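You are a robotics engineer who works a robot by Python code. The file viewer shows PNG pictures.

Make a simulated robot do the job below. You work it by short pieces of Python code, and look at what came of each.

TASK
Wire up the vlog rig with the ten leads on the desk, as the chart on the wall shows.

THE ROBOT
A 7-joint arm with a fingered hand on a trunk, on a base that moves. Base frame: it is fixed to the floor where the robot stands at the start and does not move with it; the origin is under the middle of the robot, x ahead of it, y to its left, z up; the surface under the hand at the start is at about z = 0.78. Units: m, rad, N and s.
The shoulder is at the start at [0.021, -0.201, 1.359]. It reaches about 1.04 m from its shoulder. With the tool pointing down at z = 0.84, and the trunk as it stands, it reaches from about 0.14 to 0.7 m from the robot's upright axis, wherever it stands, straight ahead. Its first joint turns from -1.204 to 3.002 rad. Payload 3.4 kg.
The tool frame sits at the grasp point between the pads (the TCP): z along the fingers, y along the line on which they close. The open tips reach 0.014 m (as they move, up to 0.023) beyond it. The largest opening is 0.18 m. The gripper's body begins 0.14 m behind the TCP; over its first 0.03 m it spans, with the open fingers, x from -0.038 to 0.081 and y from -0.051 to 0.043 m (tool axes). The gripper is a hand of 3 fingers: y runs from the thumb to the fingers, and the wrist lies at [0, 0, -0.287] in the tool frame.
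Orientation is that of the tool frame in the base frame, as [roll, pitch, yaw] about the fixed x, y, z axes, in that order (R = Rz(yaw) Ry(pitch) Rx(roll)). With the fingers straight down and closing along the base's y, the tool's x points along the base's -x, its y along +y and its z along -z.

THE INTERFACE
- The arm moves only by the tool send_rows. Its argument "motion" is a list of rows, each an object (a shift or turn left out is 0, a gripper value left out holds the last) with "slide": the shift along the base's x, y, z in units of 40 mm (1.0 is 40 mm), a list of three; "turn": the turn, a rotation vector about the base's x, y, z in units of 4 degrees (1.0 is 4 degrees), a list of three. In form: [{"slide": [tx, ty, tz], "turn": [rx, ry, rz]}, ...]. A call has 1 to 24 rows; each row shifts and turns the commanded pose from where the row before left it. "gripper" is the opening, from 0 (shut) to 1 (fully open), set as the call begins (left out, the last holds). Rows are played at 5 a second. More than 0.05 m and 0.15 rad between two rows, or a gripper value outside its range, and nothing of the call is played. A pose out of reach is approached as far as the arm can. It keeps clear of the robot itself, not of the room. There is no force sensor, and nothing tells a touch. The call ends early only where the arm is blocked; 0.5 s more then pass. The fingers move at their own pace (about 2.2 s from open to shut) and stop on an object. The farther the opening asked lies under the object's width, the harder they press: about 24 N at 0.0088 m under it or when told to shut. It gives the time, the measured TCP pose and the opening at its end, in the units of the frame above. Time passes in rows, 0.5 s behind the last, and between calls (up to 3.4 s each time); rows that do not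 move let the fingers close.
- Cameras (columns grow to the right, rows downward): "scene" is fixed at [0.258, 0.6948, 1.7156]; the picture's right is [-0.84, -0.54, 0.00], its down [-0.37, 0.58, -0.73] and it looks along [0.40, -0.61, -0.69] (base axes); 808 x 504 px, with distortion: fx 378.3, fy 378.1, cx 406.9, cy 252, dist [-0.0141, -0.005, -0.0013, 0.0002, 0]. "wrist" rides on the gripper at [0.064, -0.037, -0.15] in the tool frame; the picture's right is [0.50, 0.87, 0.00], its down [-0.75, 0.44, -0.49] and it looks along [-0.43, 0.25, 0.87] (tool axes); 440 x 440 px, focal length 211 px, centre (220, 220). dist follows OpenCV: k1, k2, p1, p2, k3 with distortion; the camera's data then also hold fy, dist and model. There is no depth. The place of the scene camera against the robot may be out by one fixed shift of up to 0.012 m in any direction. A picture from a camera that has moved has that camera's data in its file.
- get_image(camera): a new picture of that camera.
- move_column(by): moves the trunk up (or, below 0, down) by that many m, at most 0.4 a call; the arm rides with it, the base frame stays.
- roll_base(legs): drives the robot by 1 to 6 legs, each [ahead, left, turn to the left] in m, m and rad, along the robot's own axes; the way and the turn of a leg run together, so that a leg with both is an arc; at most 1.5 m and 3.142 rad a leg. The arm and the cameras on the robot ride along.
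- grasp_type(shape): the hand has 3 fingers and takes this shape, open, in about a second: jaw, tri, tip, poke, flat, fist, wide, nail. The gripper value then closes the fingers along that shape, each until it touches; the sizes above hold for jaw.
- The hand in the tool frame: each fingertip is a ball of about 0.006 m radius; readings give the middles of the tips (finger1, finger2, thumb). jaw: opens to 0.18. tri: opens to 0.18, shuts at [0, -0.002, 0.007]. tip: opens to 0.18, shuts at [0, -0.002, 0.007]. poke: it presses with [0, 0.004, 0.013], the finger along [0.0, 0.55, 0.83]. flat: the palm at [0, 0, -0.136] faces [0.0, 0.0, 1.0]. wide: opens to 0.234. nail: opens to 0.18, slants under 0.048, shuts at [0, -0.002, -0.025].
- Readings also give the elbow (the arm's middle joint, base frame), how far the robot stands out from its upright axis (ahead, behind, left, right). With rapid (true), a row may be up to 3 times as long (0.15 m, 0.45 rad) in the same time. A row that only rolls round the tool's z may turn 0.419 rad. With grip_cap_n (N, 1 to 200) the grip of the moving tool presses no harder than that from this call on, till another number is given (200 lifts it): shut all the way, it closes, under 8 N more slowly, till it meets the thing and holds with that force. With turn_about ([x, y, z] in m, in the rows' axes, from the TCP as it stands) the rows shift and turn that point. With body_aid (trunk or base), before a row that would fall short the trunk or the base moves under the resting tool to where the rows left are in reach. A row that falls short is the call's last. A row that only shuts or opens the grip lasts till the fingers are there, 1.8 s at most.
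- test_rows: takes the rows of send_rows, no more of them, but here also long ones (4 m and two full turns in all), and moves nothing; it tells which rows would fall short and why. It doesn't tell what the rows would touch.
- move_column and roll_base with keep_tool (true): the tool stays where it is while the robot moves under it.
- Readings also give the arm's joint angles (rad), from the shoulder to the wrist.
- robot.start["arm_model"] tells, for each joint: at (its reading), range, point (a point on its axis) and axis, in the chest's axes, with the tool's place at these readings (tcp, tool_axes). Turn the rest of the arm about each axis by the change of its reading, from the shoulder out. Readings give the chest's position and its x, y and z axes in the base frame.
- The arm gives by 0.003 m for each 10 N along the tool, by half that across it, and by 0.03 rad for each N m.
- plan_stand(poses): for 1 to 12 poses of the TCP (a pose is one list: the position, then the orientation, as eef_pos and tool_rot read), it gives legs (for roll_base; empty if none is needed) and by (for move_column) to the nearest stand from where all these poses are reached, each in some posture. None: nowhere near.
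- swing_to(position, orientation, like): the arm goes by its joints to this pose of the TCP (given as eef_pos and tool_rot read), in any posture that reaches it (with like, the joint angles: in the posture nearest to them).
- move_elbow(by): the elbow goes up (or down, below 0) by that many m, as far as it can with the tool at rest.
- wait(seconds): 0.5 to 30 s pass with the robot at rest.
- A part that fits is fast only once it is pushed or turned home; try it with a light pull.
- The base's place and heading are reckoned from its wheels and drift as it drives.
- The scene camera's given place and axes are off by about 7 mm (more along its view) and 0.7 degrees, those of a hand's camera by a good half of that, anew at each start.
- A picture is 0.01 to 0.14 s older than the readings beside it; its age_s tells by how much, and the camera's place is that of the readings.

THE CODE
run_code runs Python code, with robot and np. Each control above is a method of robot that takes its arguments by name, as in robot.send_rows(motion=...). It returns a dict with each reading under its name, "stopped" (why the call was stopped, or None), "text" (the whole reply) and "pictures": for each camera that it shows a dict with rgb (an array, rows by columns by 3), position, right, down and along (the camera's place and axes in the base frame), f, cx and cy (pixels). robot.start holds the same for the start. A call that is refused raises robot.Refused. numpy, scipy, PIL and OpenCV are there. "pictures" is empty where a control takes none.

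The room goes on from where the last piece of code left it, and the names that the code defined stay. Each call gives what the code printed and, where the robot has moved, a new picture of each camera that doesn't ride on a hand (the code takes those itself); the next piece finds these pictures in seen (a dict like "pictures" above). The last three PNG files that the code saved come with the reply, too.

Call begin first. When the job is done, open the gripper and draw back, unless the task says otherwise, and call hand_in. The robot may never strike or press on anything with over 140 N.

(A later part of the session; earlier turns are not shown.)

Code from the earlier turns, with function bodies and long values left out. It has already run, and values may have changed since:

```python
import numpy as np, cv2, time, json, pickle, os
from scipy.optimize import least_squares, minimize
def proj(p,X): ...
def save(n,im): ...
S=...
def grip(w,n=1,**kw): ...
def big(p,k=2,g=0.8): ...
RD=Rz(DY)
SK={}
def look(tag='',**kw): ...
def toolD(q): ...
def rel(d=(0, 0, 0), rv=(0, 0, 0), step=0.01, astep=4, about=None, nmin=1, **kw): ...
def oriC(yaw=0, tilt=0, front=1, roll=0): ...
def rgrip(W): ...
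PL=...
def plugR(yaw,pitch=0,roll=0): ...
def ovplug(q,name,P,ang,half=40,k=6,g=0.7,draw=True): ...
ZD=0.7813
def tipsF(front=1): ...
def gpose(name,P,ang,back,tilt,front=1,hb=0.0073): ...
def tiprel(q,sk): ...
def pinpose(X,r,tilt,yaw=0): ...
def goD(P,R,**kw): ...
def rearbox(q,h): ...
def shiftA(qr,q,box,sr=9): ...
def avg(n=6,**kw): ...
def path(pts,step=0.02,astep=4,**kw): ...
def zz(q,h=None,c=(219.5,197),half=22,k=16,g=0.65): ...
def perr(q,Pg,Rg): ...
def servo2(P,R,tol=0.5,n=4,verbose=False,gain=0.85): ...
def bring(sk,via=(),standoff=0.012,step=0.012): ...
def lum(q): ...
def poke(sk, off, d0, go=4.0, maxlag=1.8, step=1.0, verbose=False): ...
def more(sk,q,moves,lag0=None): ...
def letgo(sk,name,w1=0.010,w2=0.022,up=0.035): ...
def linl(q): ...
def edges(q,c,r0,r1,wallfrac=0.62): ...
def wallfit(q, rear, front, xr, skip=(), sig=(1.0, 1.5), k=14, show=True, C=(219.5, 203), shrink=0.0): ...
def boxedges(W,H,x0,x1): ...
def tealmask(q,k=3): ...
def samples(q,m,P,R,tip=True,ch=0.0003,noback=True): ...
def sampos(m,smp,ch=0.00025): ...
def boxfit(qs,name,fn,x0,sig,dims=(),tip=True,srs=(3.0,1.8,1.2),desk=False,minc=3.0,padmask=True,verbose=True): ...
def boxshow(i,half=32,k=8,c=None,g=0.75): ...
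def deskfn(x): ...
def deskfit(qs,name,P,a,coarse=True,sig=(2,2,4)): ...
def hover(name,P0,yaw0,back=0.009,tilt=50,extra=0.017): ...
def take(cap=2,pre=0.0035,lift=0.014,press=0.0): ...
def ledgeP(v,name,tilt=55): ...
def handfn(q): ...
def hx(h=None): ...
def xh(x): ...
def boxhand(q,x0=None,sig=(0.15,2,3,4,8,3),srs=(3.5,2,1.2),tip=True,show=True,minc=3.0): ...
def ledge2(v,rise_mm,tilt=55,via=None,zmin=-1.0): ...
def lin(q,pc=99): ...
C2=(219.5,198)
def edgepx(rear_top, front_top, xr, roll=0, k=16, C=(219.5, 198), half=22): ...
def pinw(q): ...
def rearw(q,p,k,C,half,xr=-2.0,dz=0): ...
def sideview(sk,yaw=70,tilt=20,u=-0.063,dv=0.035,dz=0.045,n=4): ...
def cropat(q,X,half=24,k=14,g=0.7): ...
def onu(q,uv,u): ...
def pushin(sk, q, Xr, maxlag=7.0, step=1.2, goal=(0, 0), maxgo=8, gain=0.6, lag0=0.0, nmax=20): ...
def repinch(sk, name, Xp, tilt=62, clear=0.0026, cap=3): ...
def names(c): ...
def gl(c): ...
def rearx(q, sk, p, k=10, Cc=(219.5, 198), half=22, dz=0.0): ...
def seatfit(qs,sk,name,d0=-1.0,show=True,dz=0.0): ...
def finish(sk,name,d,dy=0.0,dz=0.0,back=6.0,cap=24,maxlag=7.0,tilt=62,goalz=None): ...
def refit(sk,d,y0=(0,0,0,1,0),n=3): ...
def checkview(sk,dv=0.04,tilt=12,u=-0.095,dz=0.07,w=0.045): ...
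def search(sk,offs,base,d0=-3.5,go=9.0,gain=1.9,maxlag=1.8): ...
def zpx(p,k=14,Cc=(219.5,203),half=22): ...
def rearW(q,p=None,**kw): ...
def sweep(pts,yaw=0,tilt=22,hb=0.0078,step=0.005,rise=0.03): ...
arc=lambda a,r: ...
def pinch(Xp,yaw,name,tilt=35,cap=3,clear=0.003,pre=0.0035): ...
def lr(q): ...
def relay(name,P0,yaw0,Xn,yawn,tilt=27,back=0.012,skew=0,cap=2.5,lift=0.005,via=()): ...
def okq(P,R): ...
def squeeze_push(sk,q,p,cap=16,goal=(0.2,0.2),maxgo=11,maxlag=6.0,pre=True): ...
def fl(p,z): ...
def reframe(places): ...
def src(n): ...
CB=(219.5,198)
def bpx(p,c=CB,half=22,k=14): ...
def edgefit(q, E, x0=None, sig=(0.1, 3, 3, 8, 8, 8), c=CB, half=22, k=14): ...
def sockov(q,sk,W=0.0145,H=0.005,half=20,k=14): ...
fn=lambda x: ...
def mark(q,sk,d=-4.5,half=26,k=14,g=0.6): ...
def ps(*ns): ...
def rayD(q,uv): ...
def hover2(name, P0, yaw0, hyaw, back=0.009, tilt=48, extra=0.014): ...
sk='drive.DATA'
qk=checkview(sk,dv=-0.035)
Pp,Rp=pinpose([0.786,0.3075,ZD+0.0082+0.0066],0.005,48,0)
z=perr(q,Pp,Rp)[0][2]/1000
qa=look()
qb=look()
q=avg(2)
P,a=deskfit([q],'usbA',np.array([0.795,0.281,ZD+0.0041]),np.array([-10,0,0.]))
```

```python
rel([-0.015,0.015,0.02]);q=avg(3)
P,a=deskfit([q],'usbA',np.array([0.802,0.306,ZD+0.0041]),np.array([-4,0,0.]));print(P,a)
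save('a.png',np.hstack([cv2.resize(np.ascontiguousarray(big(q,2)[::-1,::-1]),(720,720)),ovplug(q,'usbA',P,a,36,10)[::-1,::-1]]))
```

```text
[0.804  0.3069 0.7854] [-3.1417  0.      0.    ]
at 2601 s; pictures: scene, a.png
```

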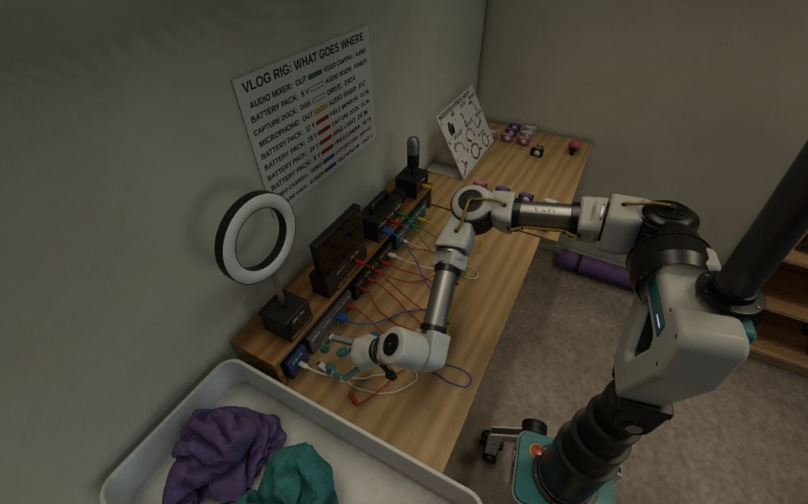

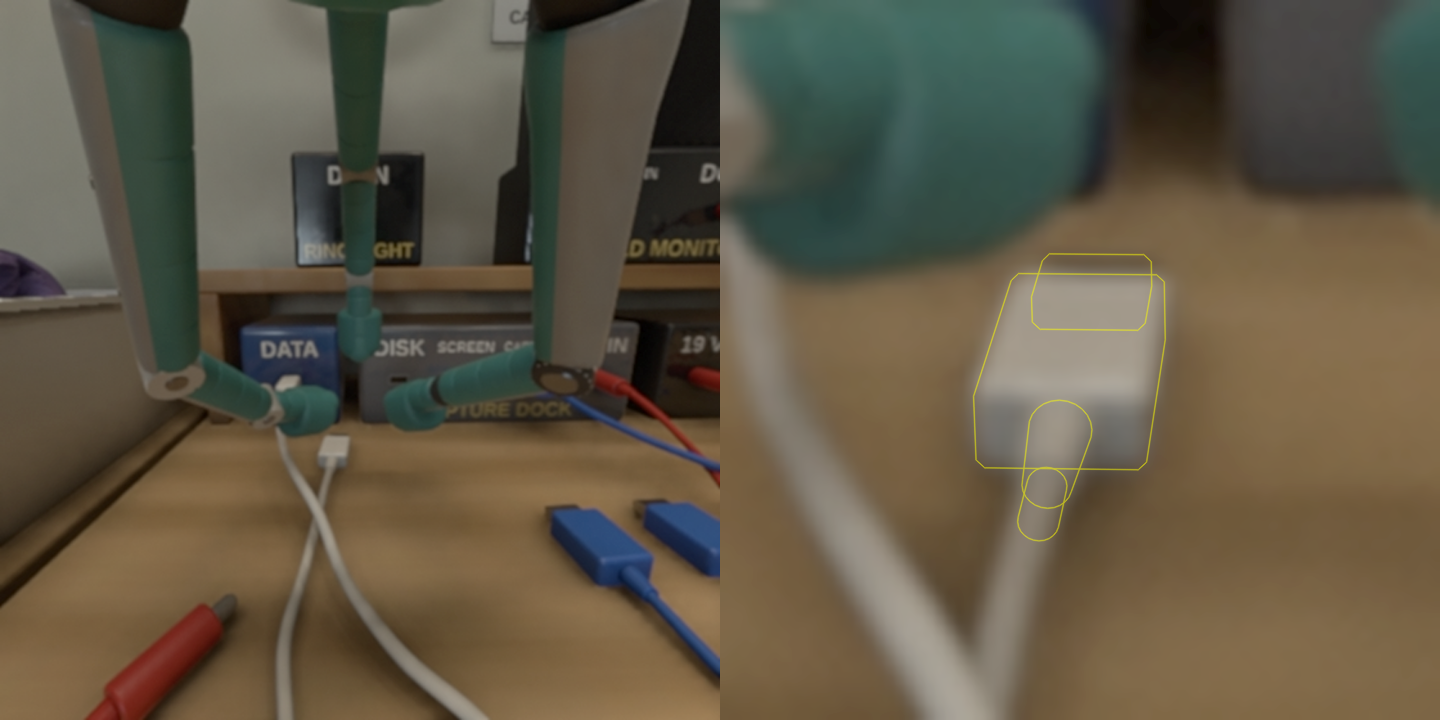

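```python
S.name='usbA';S.tilt=48;S.back=0.006
P,a=deskfit([q]+S.hq,'usbA',P,a,False);S.plug=(P,a);print(P,a)
Pg,Rg=gpose('usbA',P,a,S.back,48)
goD(Pg+[0,-0.004,0.02],Rg)
qd=take(cap=3,pre=0.004,lift=0.008)
save('a.png',np.hstack([cv2.resize(np.ascontiguousarray(big(qd,2)[::-1,::-1]),(616,616)),zz(qd,S.h,c=CB,k=14,half=22)]))
```

```text
[0.8033 0.3073 0.7854] [-3.4201  0.      0.    ]
 shut [-1.3 -0.  -1.7] 0.0123 [[-7.0, -15.1, 8.2], [6.7, 0.2, 6.3], [-5.5, 10.6, 6.3]]
 lifted [-1.4 -0.4  5. ] 0.0122 [[-7.7, -15.7, 8.2], [10.2, -0.7, 7.5], [-5.9, 11.7, 7.4]]
 on desk tip [ 29.32   1.94 -12.43] rear [ -4.68   1.64 -12.21] ang [ 0.5  -0.38 -0.04] [0.5 1.7 0. ]
 shift [-1.01 -1.02  0.98]
at 2609 s; pictures: scene, b.png, a.png
```

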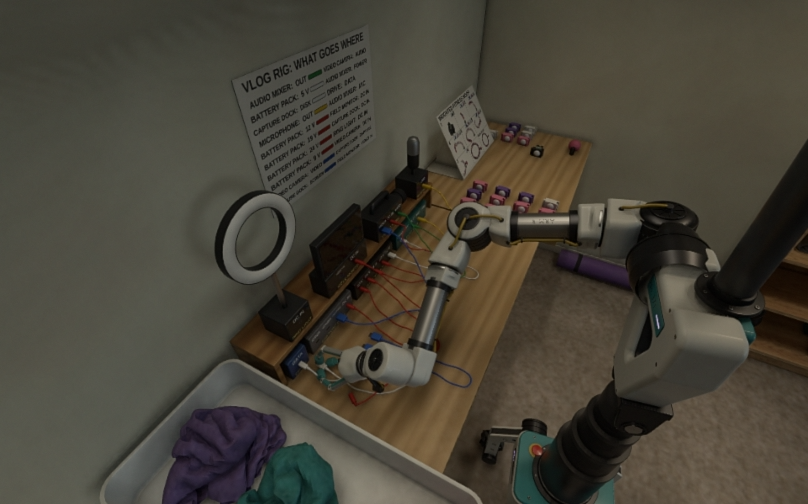

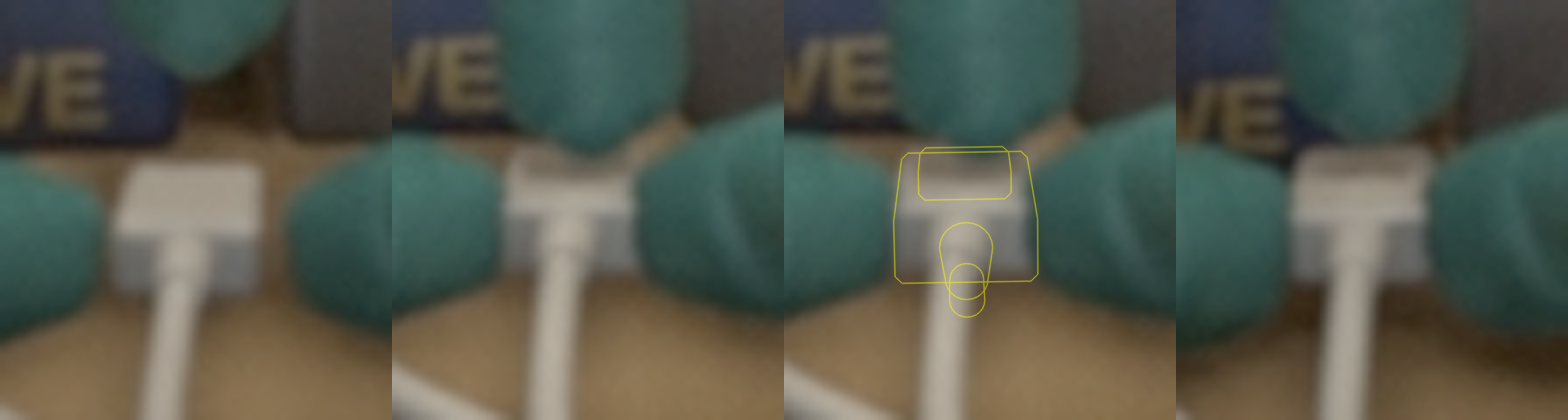

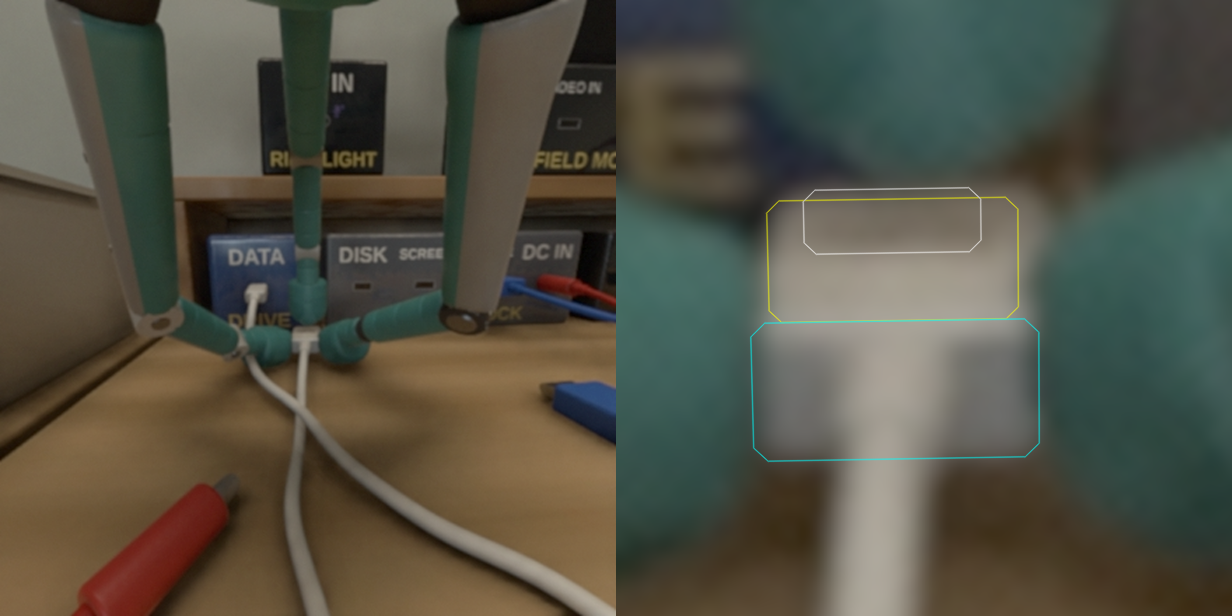

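```python
sk='dock.DISK';S.ang=(0,0,0);hb=S.h
R=oriC(0,48,1)
path([(np.array([0.778,0.285,0.808]),R),(np.array([0.782,0.262,0.829]),R)],step=0.008)
qw=avg(8);print(tipsF(),S.r['width'])
save('a.png',np.hstack([zz(qw,None,c=CB,k=14,half=22,g=1.0),cv2.resize(np.ascontiguousarray(big(qw,2)[::-1,::-1]),(616,616))]))
```

```text
[[-6.0, -15.5, 7.8], [10.2, -0.7, 7.5], [-6.5, 11.7, 8.0]] 0.0122
at 2611 s; pictures: scene, a.png
```

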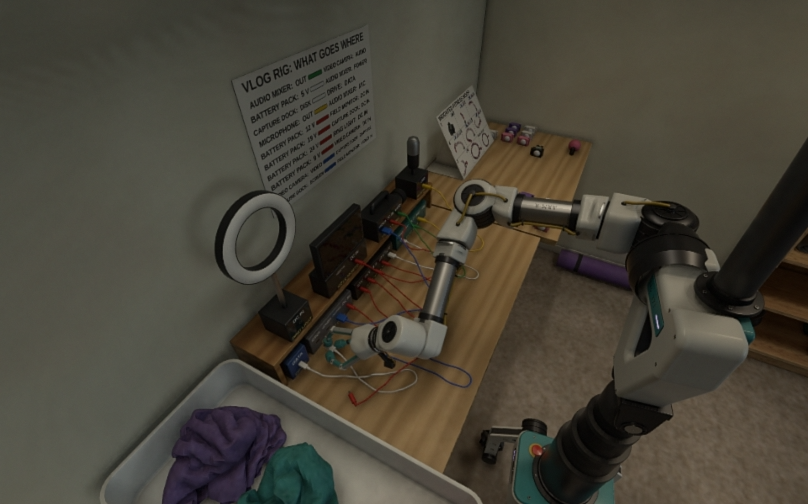

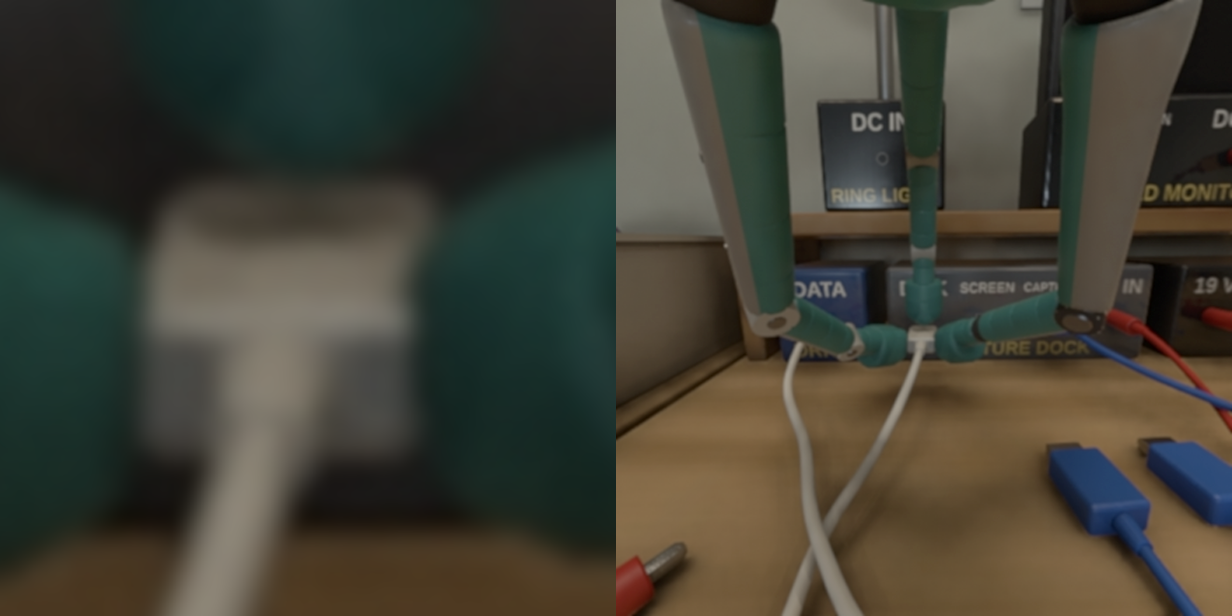

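```python
x0=hx(hb);x0[0]-=0.5
im=edgefit(qw,dict(rt=[(160,328),(400,330)],rb=[(160,460),(390,462)],lt=[(160,215),(146,280)],gt=[(436,205)],ft=[(200,187),(400,189)],rl=[(137,400)],rr=[(415,400)]),x0=x0)
qv=bring(sk,[],standoff=0.009)
print(shiftA(qw,qv,rearbox(qw,S.h),7).round(2))
S.lag=0
q,d=poke(sk,(0,0),-4,go=8,maxlag=1.5)
save('a.png',np.hstack([im,zz(q,S.h,c=CB,k=14,half=22)]))
```

```text
tip [ 28.79  -0.63 -11.06] rear [ -5.09   1.88 -12.38] ang [-4.23  2.23  0.19] infl -0.01 sd [0.1 0.3 0.2 0.8 0.6 1.  0.1] res [ 0.2  0.1 -0.  -0.2 -0.6 -0.   0.5  0.1  0.1 -0.3  0.3]
  at [array([-8.43, -0.13,  2.92]), array([0.01, 0.39, 0.15])] [[-6.0, -15.5, 7.8], [10.2, -0.7, 7.5], [-6.5, 11.7, 8.0]] 0.0122
[-0.   -0.02  1.  ]
 poke (0, 0) -> [4.53 0.19 0.03] lag -1.02 -3.8/0.3(0.0,-0.1) -2.6/0.1(-0.1,-0.4) -1.6/0.1(-0.1,-0.7) -0.6/0.1(0.6,0.1) 0.3/0.2(0.1,-1.0) 1.6/-0.1(0.2,-1.2) 2.1/0.4(0.4,-1.2) 4.5/-1.0(0.4,-2.2)
at 2619 s; pictures: scene, a.png
```

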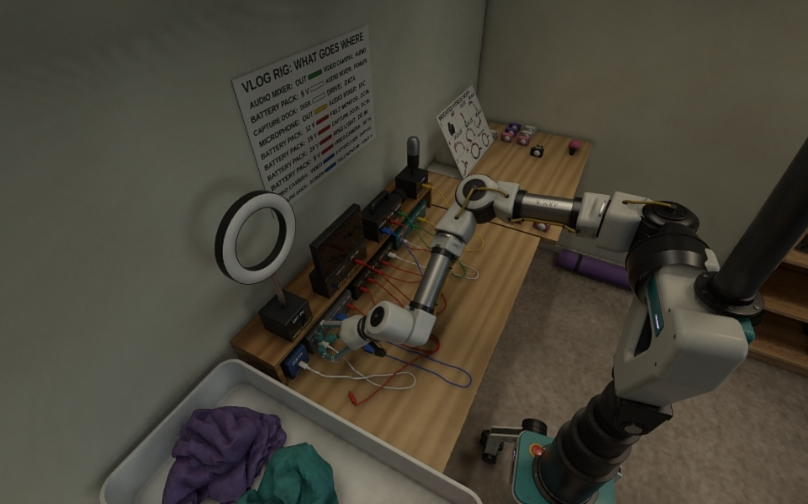

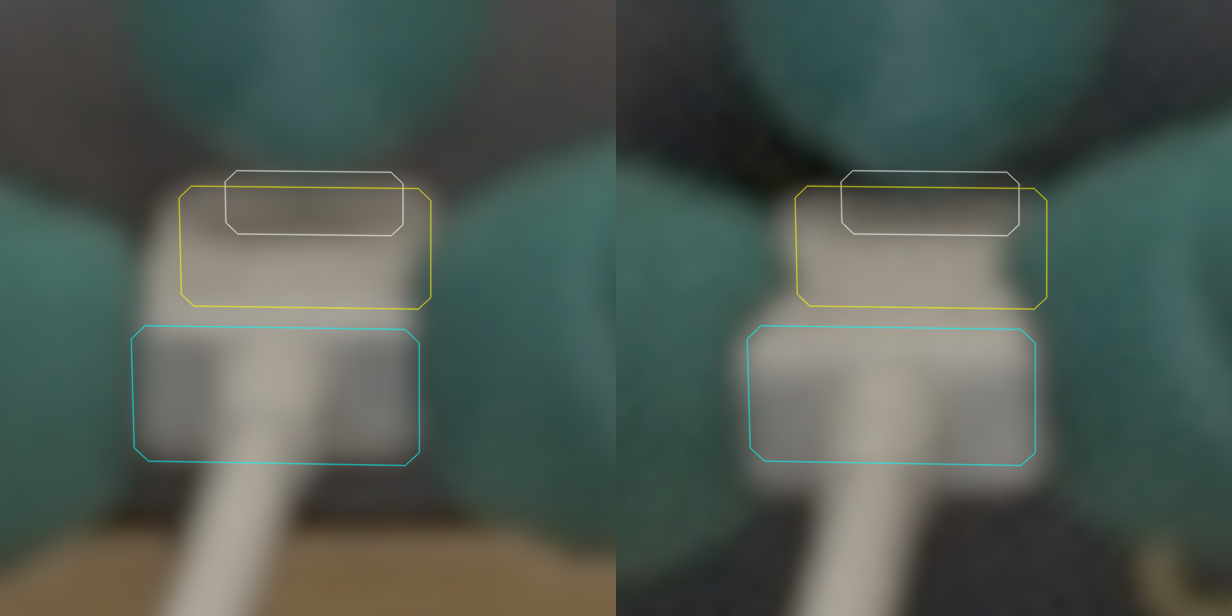

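```python
qa=avg(4);print(tipsF(),S.r['width'])
rel([0,0,-0.002]);qb=avg(4);print(tipsF(),S.r['width'])
box=rearbox(qa,S.h)
for x in (qa,qb): print(tiprel(x,sk)[0].round(2),shiftA(qa,x,box,5).round(2))
save('a.png',np.hstack([mark(x,sk,-6,half=20,k=14,g=1.0) for x in (qa,qb)]))
```

```text
[[-5.9, -12.6, 6.9], [7.1, -0.1, 7.0], [-6.0, 9.8, 6.4]] 0.0121
[[-5.0, -13.6, 6.9], [8.2, -0.8, 6.1], [-6.0, 9.8, 6.4]] 0.0116
[4.52 0.2  0.03] [ 0.12 -0.02  1.  ]
[ 4.19  0.22 -2.13] [0.41 0.14 0.97]
at 2620 s; pictures: scene, a.png
```

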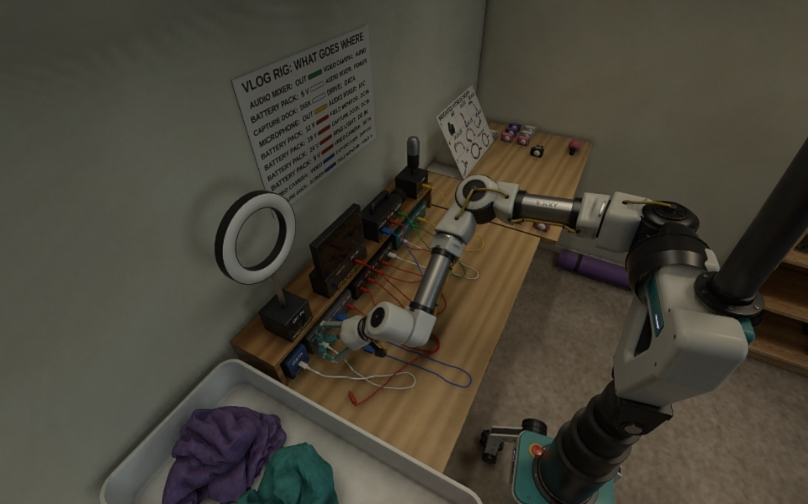

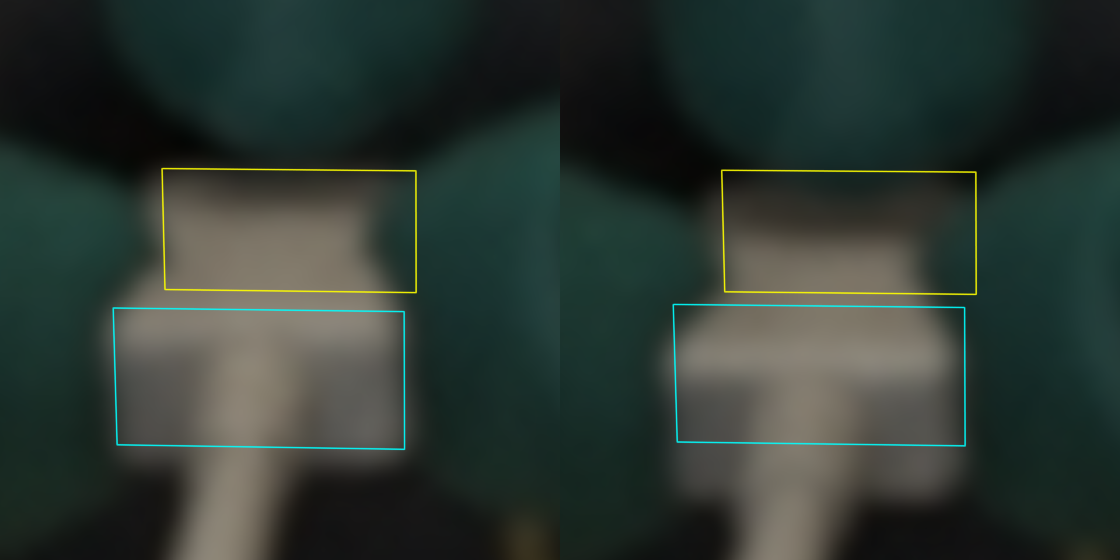

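```python
rel([0.0008,0,0.0032],step=0.002);qa=avg(3);print(tiprel(qa,sk)[0].round(2),tipsF())
grip(0.0175,n=3,grip_cap_n=3);qb=avg(3);print(tipsF(),S.r['width'])
save('a.png',np.hstack([mark(x,sk,-6,half=20,k=14,g=1.0) for x in (qa,qb)]))
```

```text
[ 5.16 -0.03  1.07] [[-7.2, -12.2, 7.7], [9.6, 0.1, 7.3], [-6.0, 10.0, 7.8]]
[[-8.0, -14.3, 7.5], [14.6, 0.7, 6.7], [-7.6, 12.1, 7.1]] 0.0173
at 2622 s; pictures: scene, a.png
```

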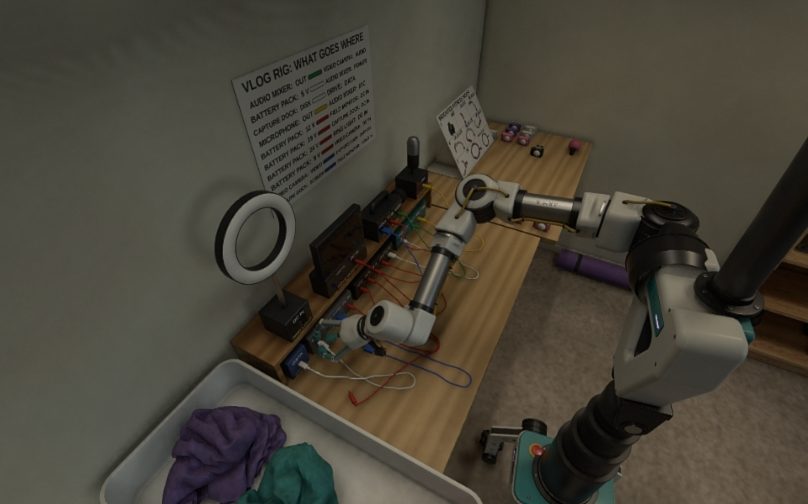

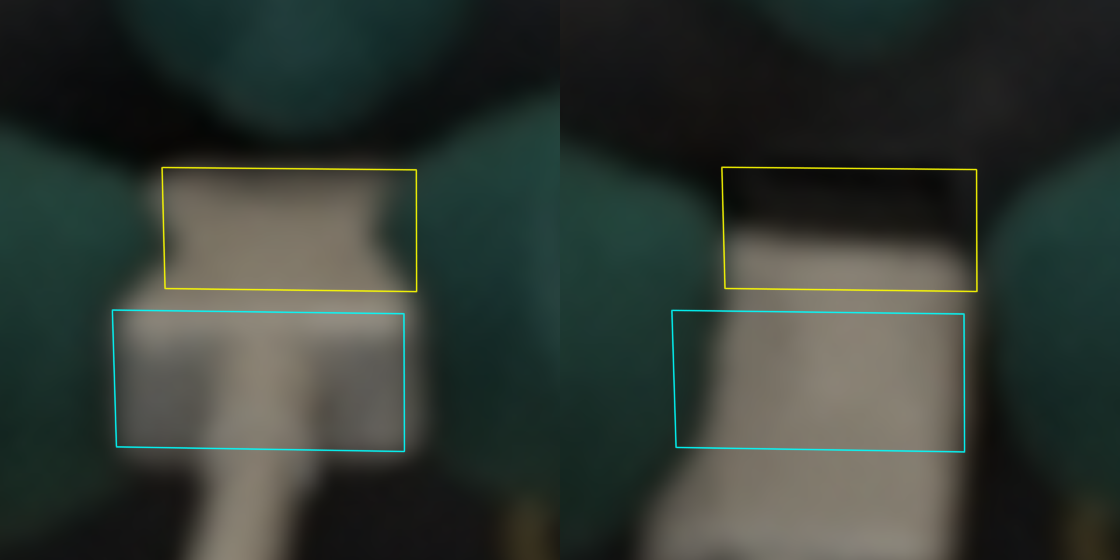

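```python
q=avg(6)
save('a.png',np.hstack([mark(q,sk,-6,half=44,k=8,g=0.7),cv2.resize(np.ascontiguousarray(big(q,2)[::-1,::-1]),(704,704))]))
sc=robot.get_image(camera='scene')['pictures']['scene']['rgb']
save('b.png',cv2.resize(sc[300:400,270:400],None,fx=8,fy=8,interpolation=cv2.INTER_CUBIC))
```

```text
at 2622 s; pictures: a.png, b.png
```

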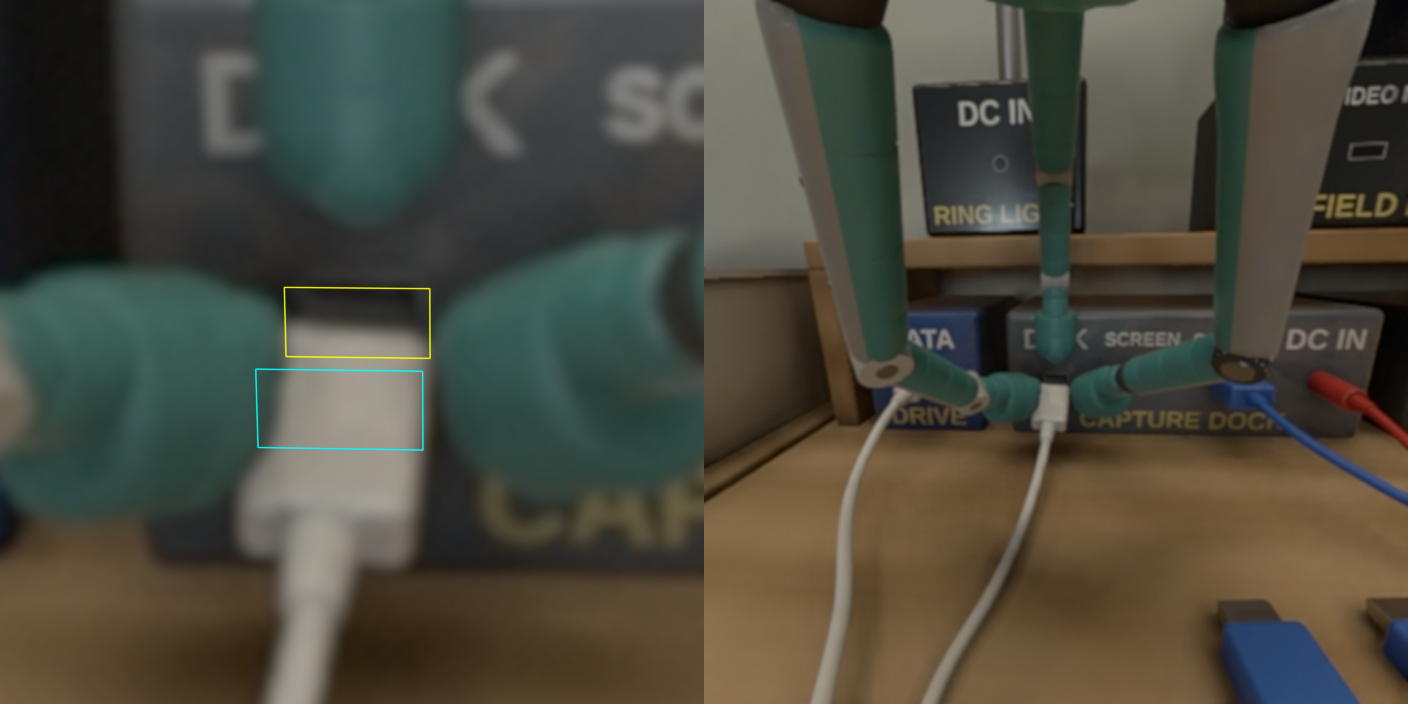

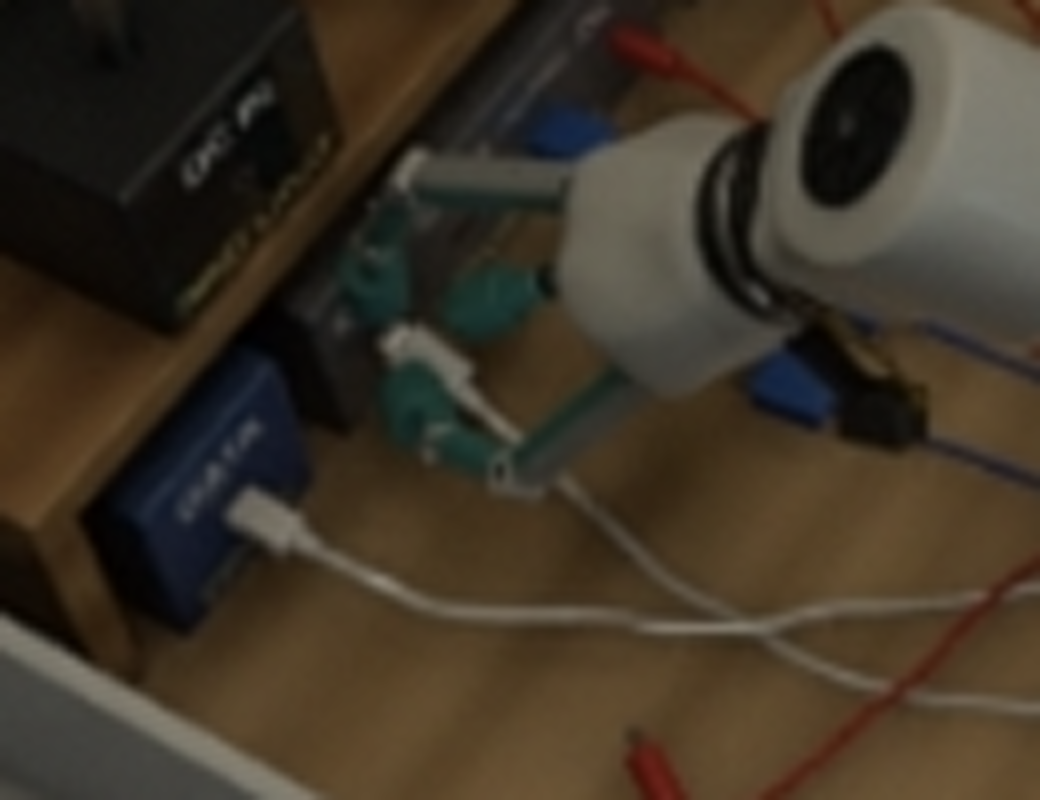

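```python
rel([-0.001,0.0005,0.005],step=0.003);rel([-0.014,0,0.004],step=0.005)
grip(2*rgrip(PL['usbA']['W']+0.0056)-0.012,n=2,grip_cap_n=3);q1=avg(5)
def hangfit(qs,sk,name,x0,sig=(1.5,0.7,0.7,5,6,4),srs=(3,2,1.2)):
    tl=PL[name]['tl']
    def fn(x):
        R=plugR(*x[3:6]);return SK[sk]+np.array(x[:3])/1000-R[:,0]*tl,np.array(x[3:6])
    return boxfit(qs,name,fn,x0,sig,srs=srs,tip=False)
y=hangfit([q1],sk,'usbA',(1.5,0,0,-3,18,0))
save('a.png',np.hstack([boxshow(0,30,11),zz(q1,None,c=(219.5,190),k=11,half=30)]))
```

```text
boxfit [-4.49  0.82 -1.4  -3.06  4.42  9.03] {} sd [1.16 0.16 0.45 0.38 0.76 0.9 ] n 82 med 0.50
at 2625 s; pictures: scene, a.png
```

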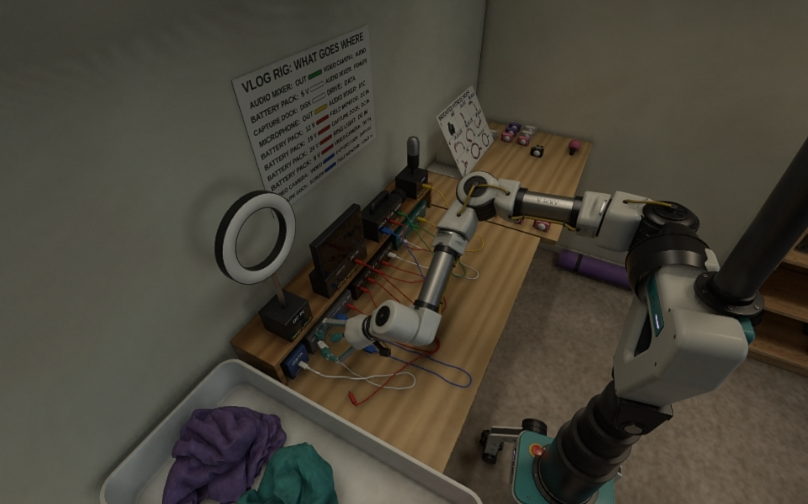

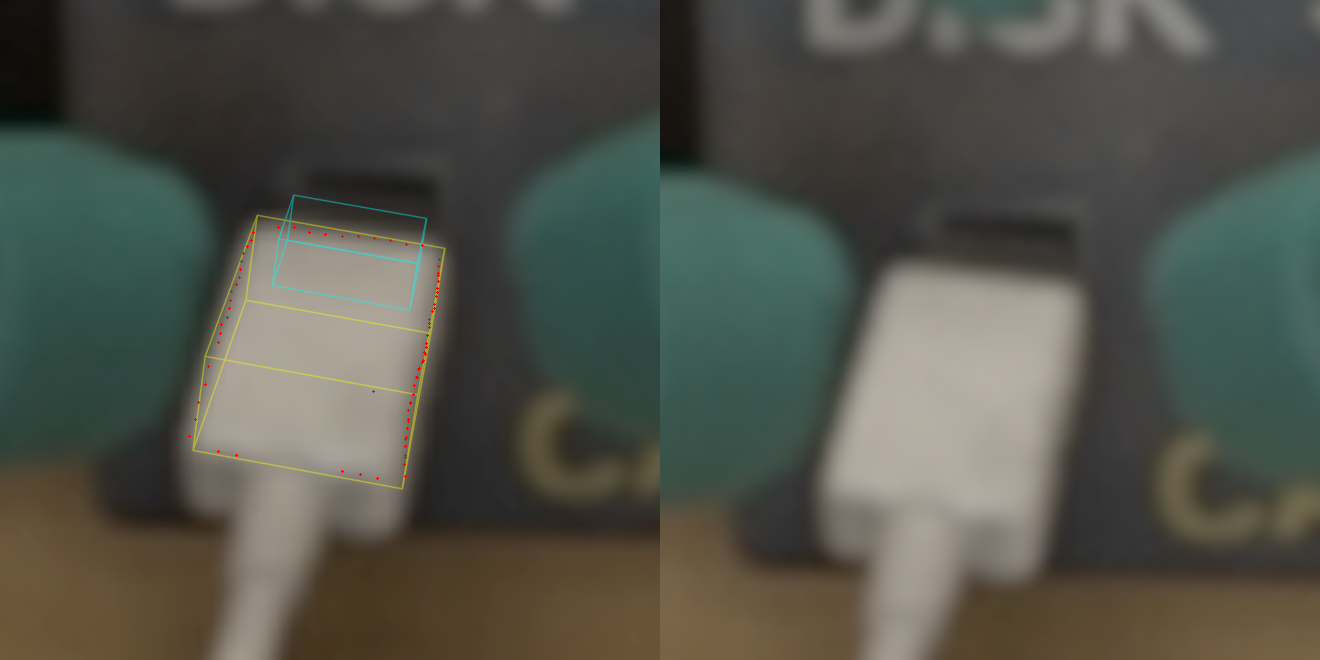

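```python
code='''
def worldfit(q,sk,name,E,x0,sig,c=CB,half=22,k=14):
    m=PL[name];x0=np.array(x0,float)
    def geo(y):
        R=plugR(*y[3:6]);return SK[sk]+y[:3]/1000-R[:,0]*m['tl'],R
    def fun(y):
        P,R=geo(y);w=m['W']/2+y[6]/1000;h=m['H']/2+y[6]/1000;L=m['L']
        ed=dict(rt=([-L,w,h],[-L,-w,h]),rb=([-L,w,-h],[-L,-w,-h]),rl=([-L,w,h],[-L,w,-h]),rr=([-L,-w,h],[-L,-w,-h]),lt=([-L,w,h],[0,w,h]),gt=([-L,-w,h],[0,-w,h]),ft=([0,w,h],[0,-w,h]))
        r=[]
        for e,pts in E.items():
            A,B=proj(q,(np.array(ed[e])@R.T+P)@RD.T);t=(B-A)/np.linalg.norm(B-A);n=np.array([-t[1],t[0]])
            r+=[(bpx(p,c,half,k)-A)@n/0.3 for p in pts]
        return np.r_[r,(y[:6]-x0)/np.array(sig),y[6]/0.4]
    r=least_squares(fun,np.r_[x0,0]);P,R=geo(r.x);print('  tip',r.x.round(2),'rear',((P-R[:,0]*m['L']-SK[sk])*1000).round(2),'res',(r.fun[:-7]*0.3).round(1))
    return P,R
'''
open('lib18.py','w').write(code);exec(code)
Ph,Rh=worldfit(q1,sk,'usbA',dict(ft=[(240,265),(410,285)],rt=[(175,492),(365,515)],rb=[(175,555),(360,580)],lt=[(215,290),(165,470)],gt=[(422,310),(385,500)]),(0.8,0,0,-3,20,0),(1,2,2,8,8,8),c=(219.5,190),half=30,k=11)
```

```text
tip [ 0.84  0.56 -0.01 -7.05 25.16  5.21  0.55] rear [-29.71   4.33 -14.47] res [ 0.2  0.2  0.3  0.1 -0.4 -0.4 -0.3 -0.3  0.4  0.2]
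at 2625 s; pictures: none, as the robot has not moved
```

```python
m=PL['usbA'];Xp=Ph-Rh[:,0]*(m['L']-0.0045)+[0,0,-0.0008];print((Xp-SK[sk])*1000)
q=repinch(sk,'usbA',Xp,tilt=61,clear=0.0024);qo=avg(3);wg=2*rgrip(m['W'])-0.012
grip(max(wg-0.009,0),n=6,grip_cap_n=3);q2=avg(4);print(perr(q2,*S.Pg)[0],tipsF(),S.r['width'])
save('a.png',np.hstack([zz(x,None,c=C2,k=11,half=30,g=0.9) for x in (qo,q2)]))
```

```text
[-25.6639   3.8337 -13.353 ]
  at (array([ 0.43, -0.26, -0.08]), array([-0.08, -0.26,  0.2 ])) [[-9.8, -17.1, 6.4], [19.8, 0.5, 6.9], [-9.4, 17.0, 7.3]]
[ 0.23 -0.6   0.4 ] [[-6.8, -15.8, 7.2], [11.6, 0.1, 6.5], [-7.8, 13.1, 5.9]] 0.0165
at 2633 s; pictures: scene, a.png
```

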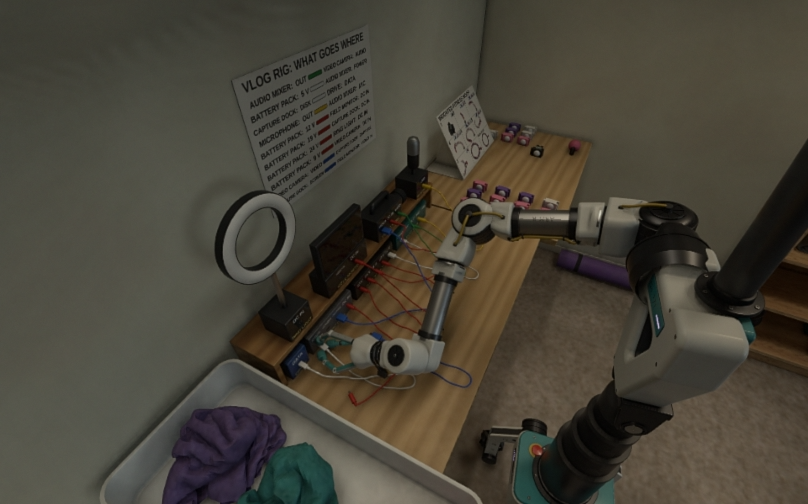

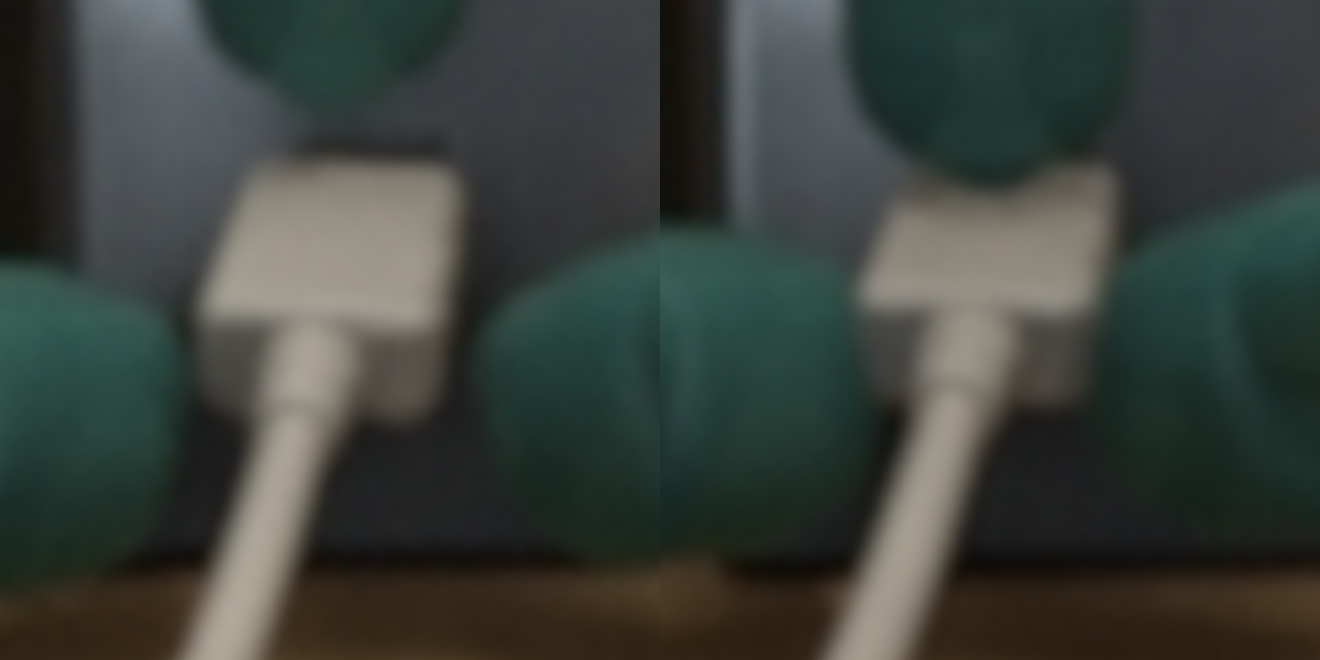

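```python
P0,R0_=toolD(q2);ims=[];ref=q2
uv=bpx((972-660,355),c=C2,half=30,k=11);box=(int(uv[0])-10,int(uv[1])-5,int(uv[0])+11,int(uv[1])+7)
Xr=onu(q2,uv,SK[sk][0]-0.0301);print((Xr-SK[sk])*1000)
e0=(Xr-SK[sk])*1000;th0=np.arcsin(-e0[2]/34);prev=np.zeros(3)
for k in range(1,7):
    th=th0*(1-k/6);d=np.array([-29.5*(np.cos(th)-np.cos(th0))+0.7+0.15*k,-e0[1]*k/6,-29.5*(np.sin(th)-np.sin(th0))])
    rel((d-prev)/1000);prev=d;q=avg(2);s=shiftA(ref,q,box,6);P,R=toolD(q)
    X=onu(q,uv+np.nan_to_num(s[:2]),Xr[0]+(P-P0)[0]);print(k,d.round(1),((P-P0)*1000).round(1),((X-SK[sk])*1000).round(1),s.round(2),tipsF())
    if k in(2,4,6): ims.append(mark(q,sk,-6,half=22,k=11,g=0.9))
save('a.png',np.hstack(ims))
```

```text
[-30.1      4.4655 -12.5244]
1 [ 0.2 -0.7  1.7] [-0.8 -0.1  1.4] [-30.9   4.3 -10.5] [-0.03  0.83  0.99] [[-6.8, -15.8, 7.2], [11.0, -0.3, 5.9], [-7.8, 13.1, 5.9]]
2 [-0.1 -1.5  3.5] [-1.  -1.   3.1] [-31.1   3.2  -8.9] [-0.42  0.66  0.98] [[-8.7, -13.2, 6.9], [9.3, -0.2, 6.3], [-7.8, 13.1, 5.9]]
3 [-0.4 -2.2  5.3] [-0.9 -0.9  4.4] [-31.    3.5  -7.3] [-0.06  1.13  0.98] [[-8.7, -13.2, 6.9], [8.8, 0.6, 4.6], [-7.8, 13.1, 5.9]]
4 [-0.5 -3.   7.2] [-1.3 -1.7  6. ] [-31.4   2.8  -5.4] [0.04 1.38 0.97] [[-8.7, -13.2, 6.9], [8.8, 0.6, 4.6], [-7.8, 13.1, 5.9]]
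5 [-0.6 -3.7  9. ] [ 0.3 -3.3  8.7] [-29.8   0.1  -0.1] [-1.29  4.75  0.93] [[-5.8, -11.2, 6.2], [8.8, 0.6, 4.6], [-6.0, 10.5, 6.6]]
6 [-0.5 -4.5 10.9] [-0.4 -3.6  9.1] [-30.5  -0.5   0.4] [-1.75  4.84  0.94] [[-5.1, -10.3, 6.3], [8.8, 0.6, 4.6], [-4.8, 9.8, 6.3]]
at 2637 s; pictures: scene, a.png
```

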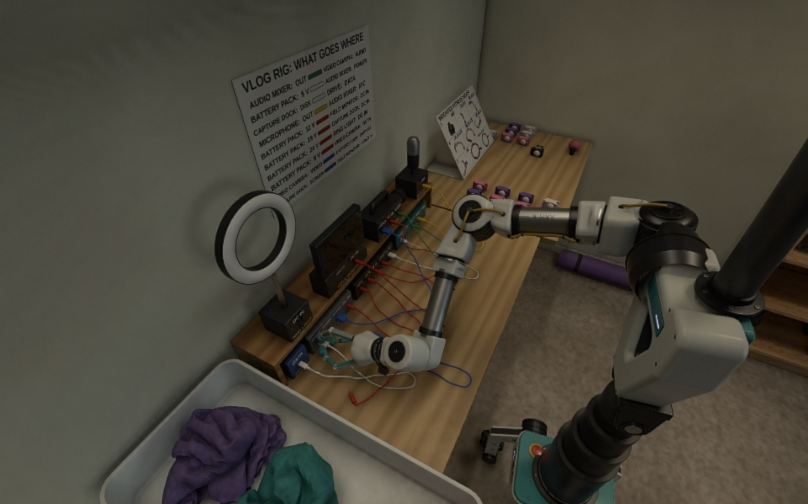

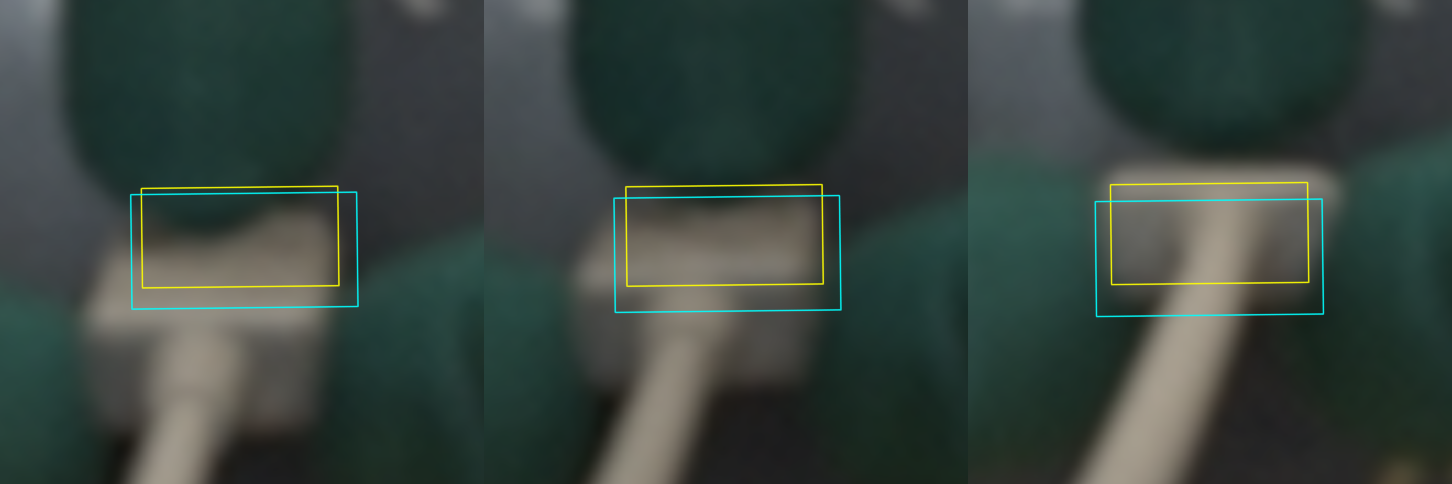

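```python
rel([0,0.0003,-0.0015]);grip(max(wg-0.009,0),n=1,grip_cap_n=10);q2=avg(4);print(tipsF(),S.r['width'],(toolD(q2)[0]-SK[sk])*1000)
save('a.png',np.hstack([mark(q2,sk,-6,half=22,k=14,g=0.8),zz(q2,None,c=C2,k=14,half=22,g=0.6)]))
```

```text
[[-5.4, -10.3, 6.4], [6.6, 0.6, 4.6], [-5.5, 10.0, 6.7]] 0.0118 [-27.8309  -0.0738   6.7661]
at 2638 s; pictures: scene, a.png
```

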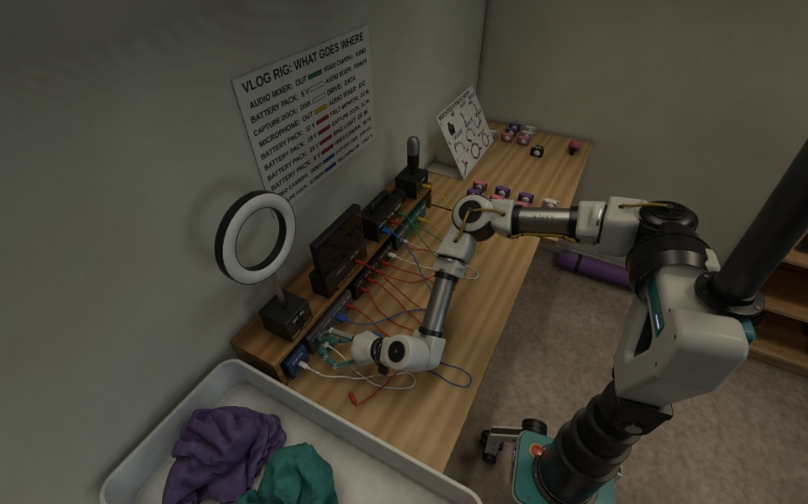

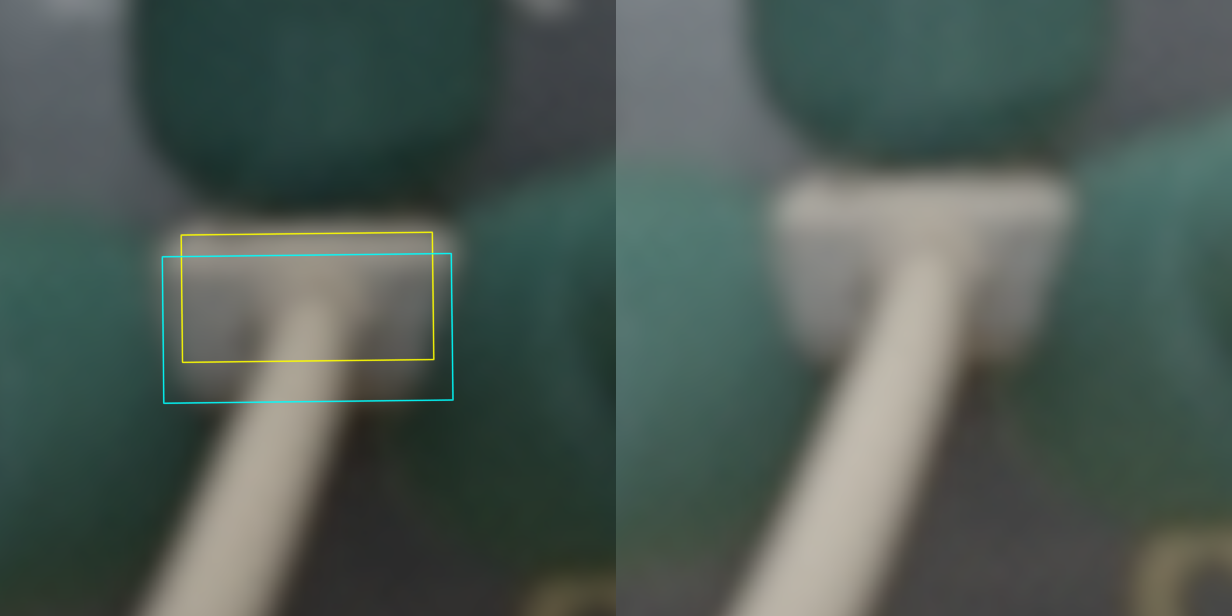

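```python
Xr=SK[sk]+np.array([-31.0,0.0,0.1])/1000
grip(max(wg-0.011,0),n=2,grip_cap_n=16);q3=avg(3);s=shiftA(q2,q3,(208,193,231,208),5);print(tipsF(),S.r['width'],s.round(2))
Xr=onu(q3,proj(q2,RD@Xr)+np.nan_to_num(s[:2]),Xr[0]);print((Xr-SK[sk])*1000)
q=pushin(sk,q3,Xr,maxlag=6.0,step=1.0,goal=(0,0),lag0=0.8,maxgo=8.5,nmax=14)
print(tipsF(),S.r['width'])
save('a.png',np.hstack([mark(q3,sk,-6,half=22,k=14,g=0.8),mark(q,sk,0,half=22,k=14,g=0.8)]))
```

```text
[[-4.8, -9.5, 6.2], [6.3, -0.4, 5.2], [-5.1, 8.7, 6.4]] 0.0126 [ 0.54 -0.09  0.98]
[-31.       0.354    0.0371]
   rear [-30.83  -0.4    0.02] lag 1.63 adv 0.17 [-0.39  0.02  0.98] 0.0125 14
   rear [-30.2   -0.06  -0.33] lag 2.00 adv 0.63 [-0.65 -0.37  0.96] 0.0119 14
   rear [-29.62   0.01  -0.06] lag 2.42 adv 0.58 [-0.85 -0.68  0.96] 0.0111 15
   rear [-28.98   0.1   -0.43] lag 2.78 adv 0.64 [-0.76 -1.01  0.97] 0.0117 14
   rear [-28.87  -0.22  -0.71] lag 3.67 adv 0.12 [-1.2  -1.    0.96] 0.0118 14
   rear [-28.86  -0.16  -0.7 ] lag 4.66 adv 0.01 [-1.17 -0.98  0.97] 0.0117 15
   rear [-28.65   0.39  -0.33] lag 5.45 adv 0.20 [-1.03 -0.98  0.97] 0.0117 13
   rear [-26.97   0.39  -0.26] lag 4.77 adv 1.68 [-1.35 -1.34  0.94] 0.0119 14
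   SNAP
[[-6.4, -8.2, 7.2], [5.4, 0.6, 4.3], [-5.8, 10.1, 6.7]] 0.0119
at 2644 s; pictures: scene, a.png
```

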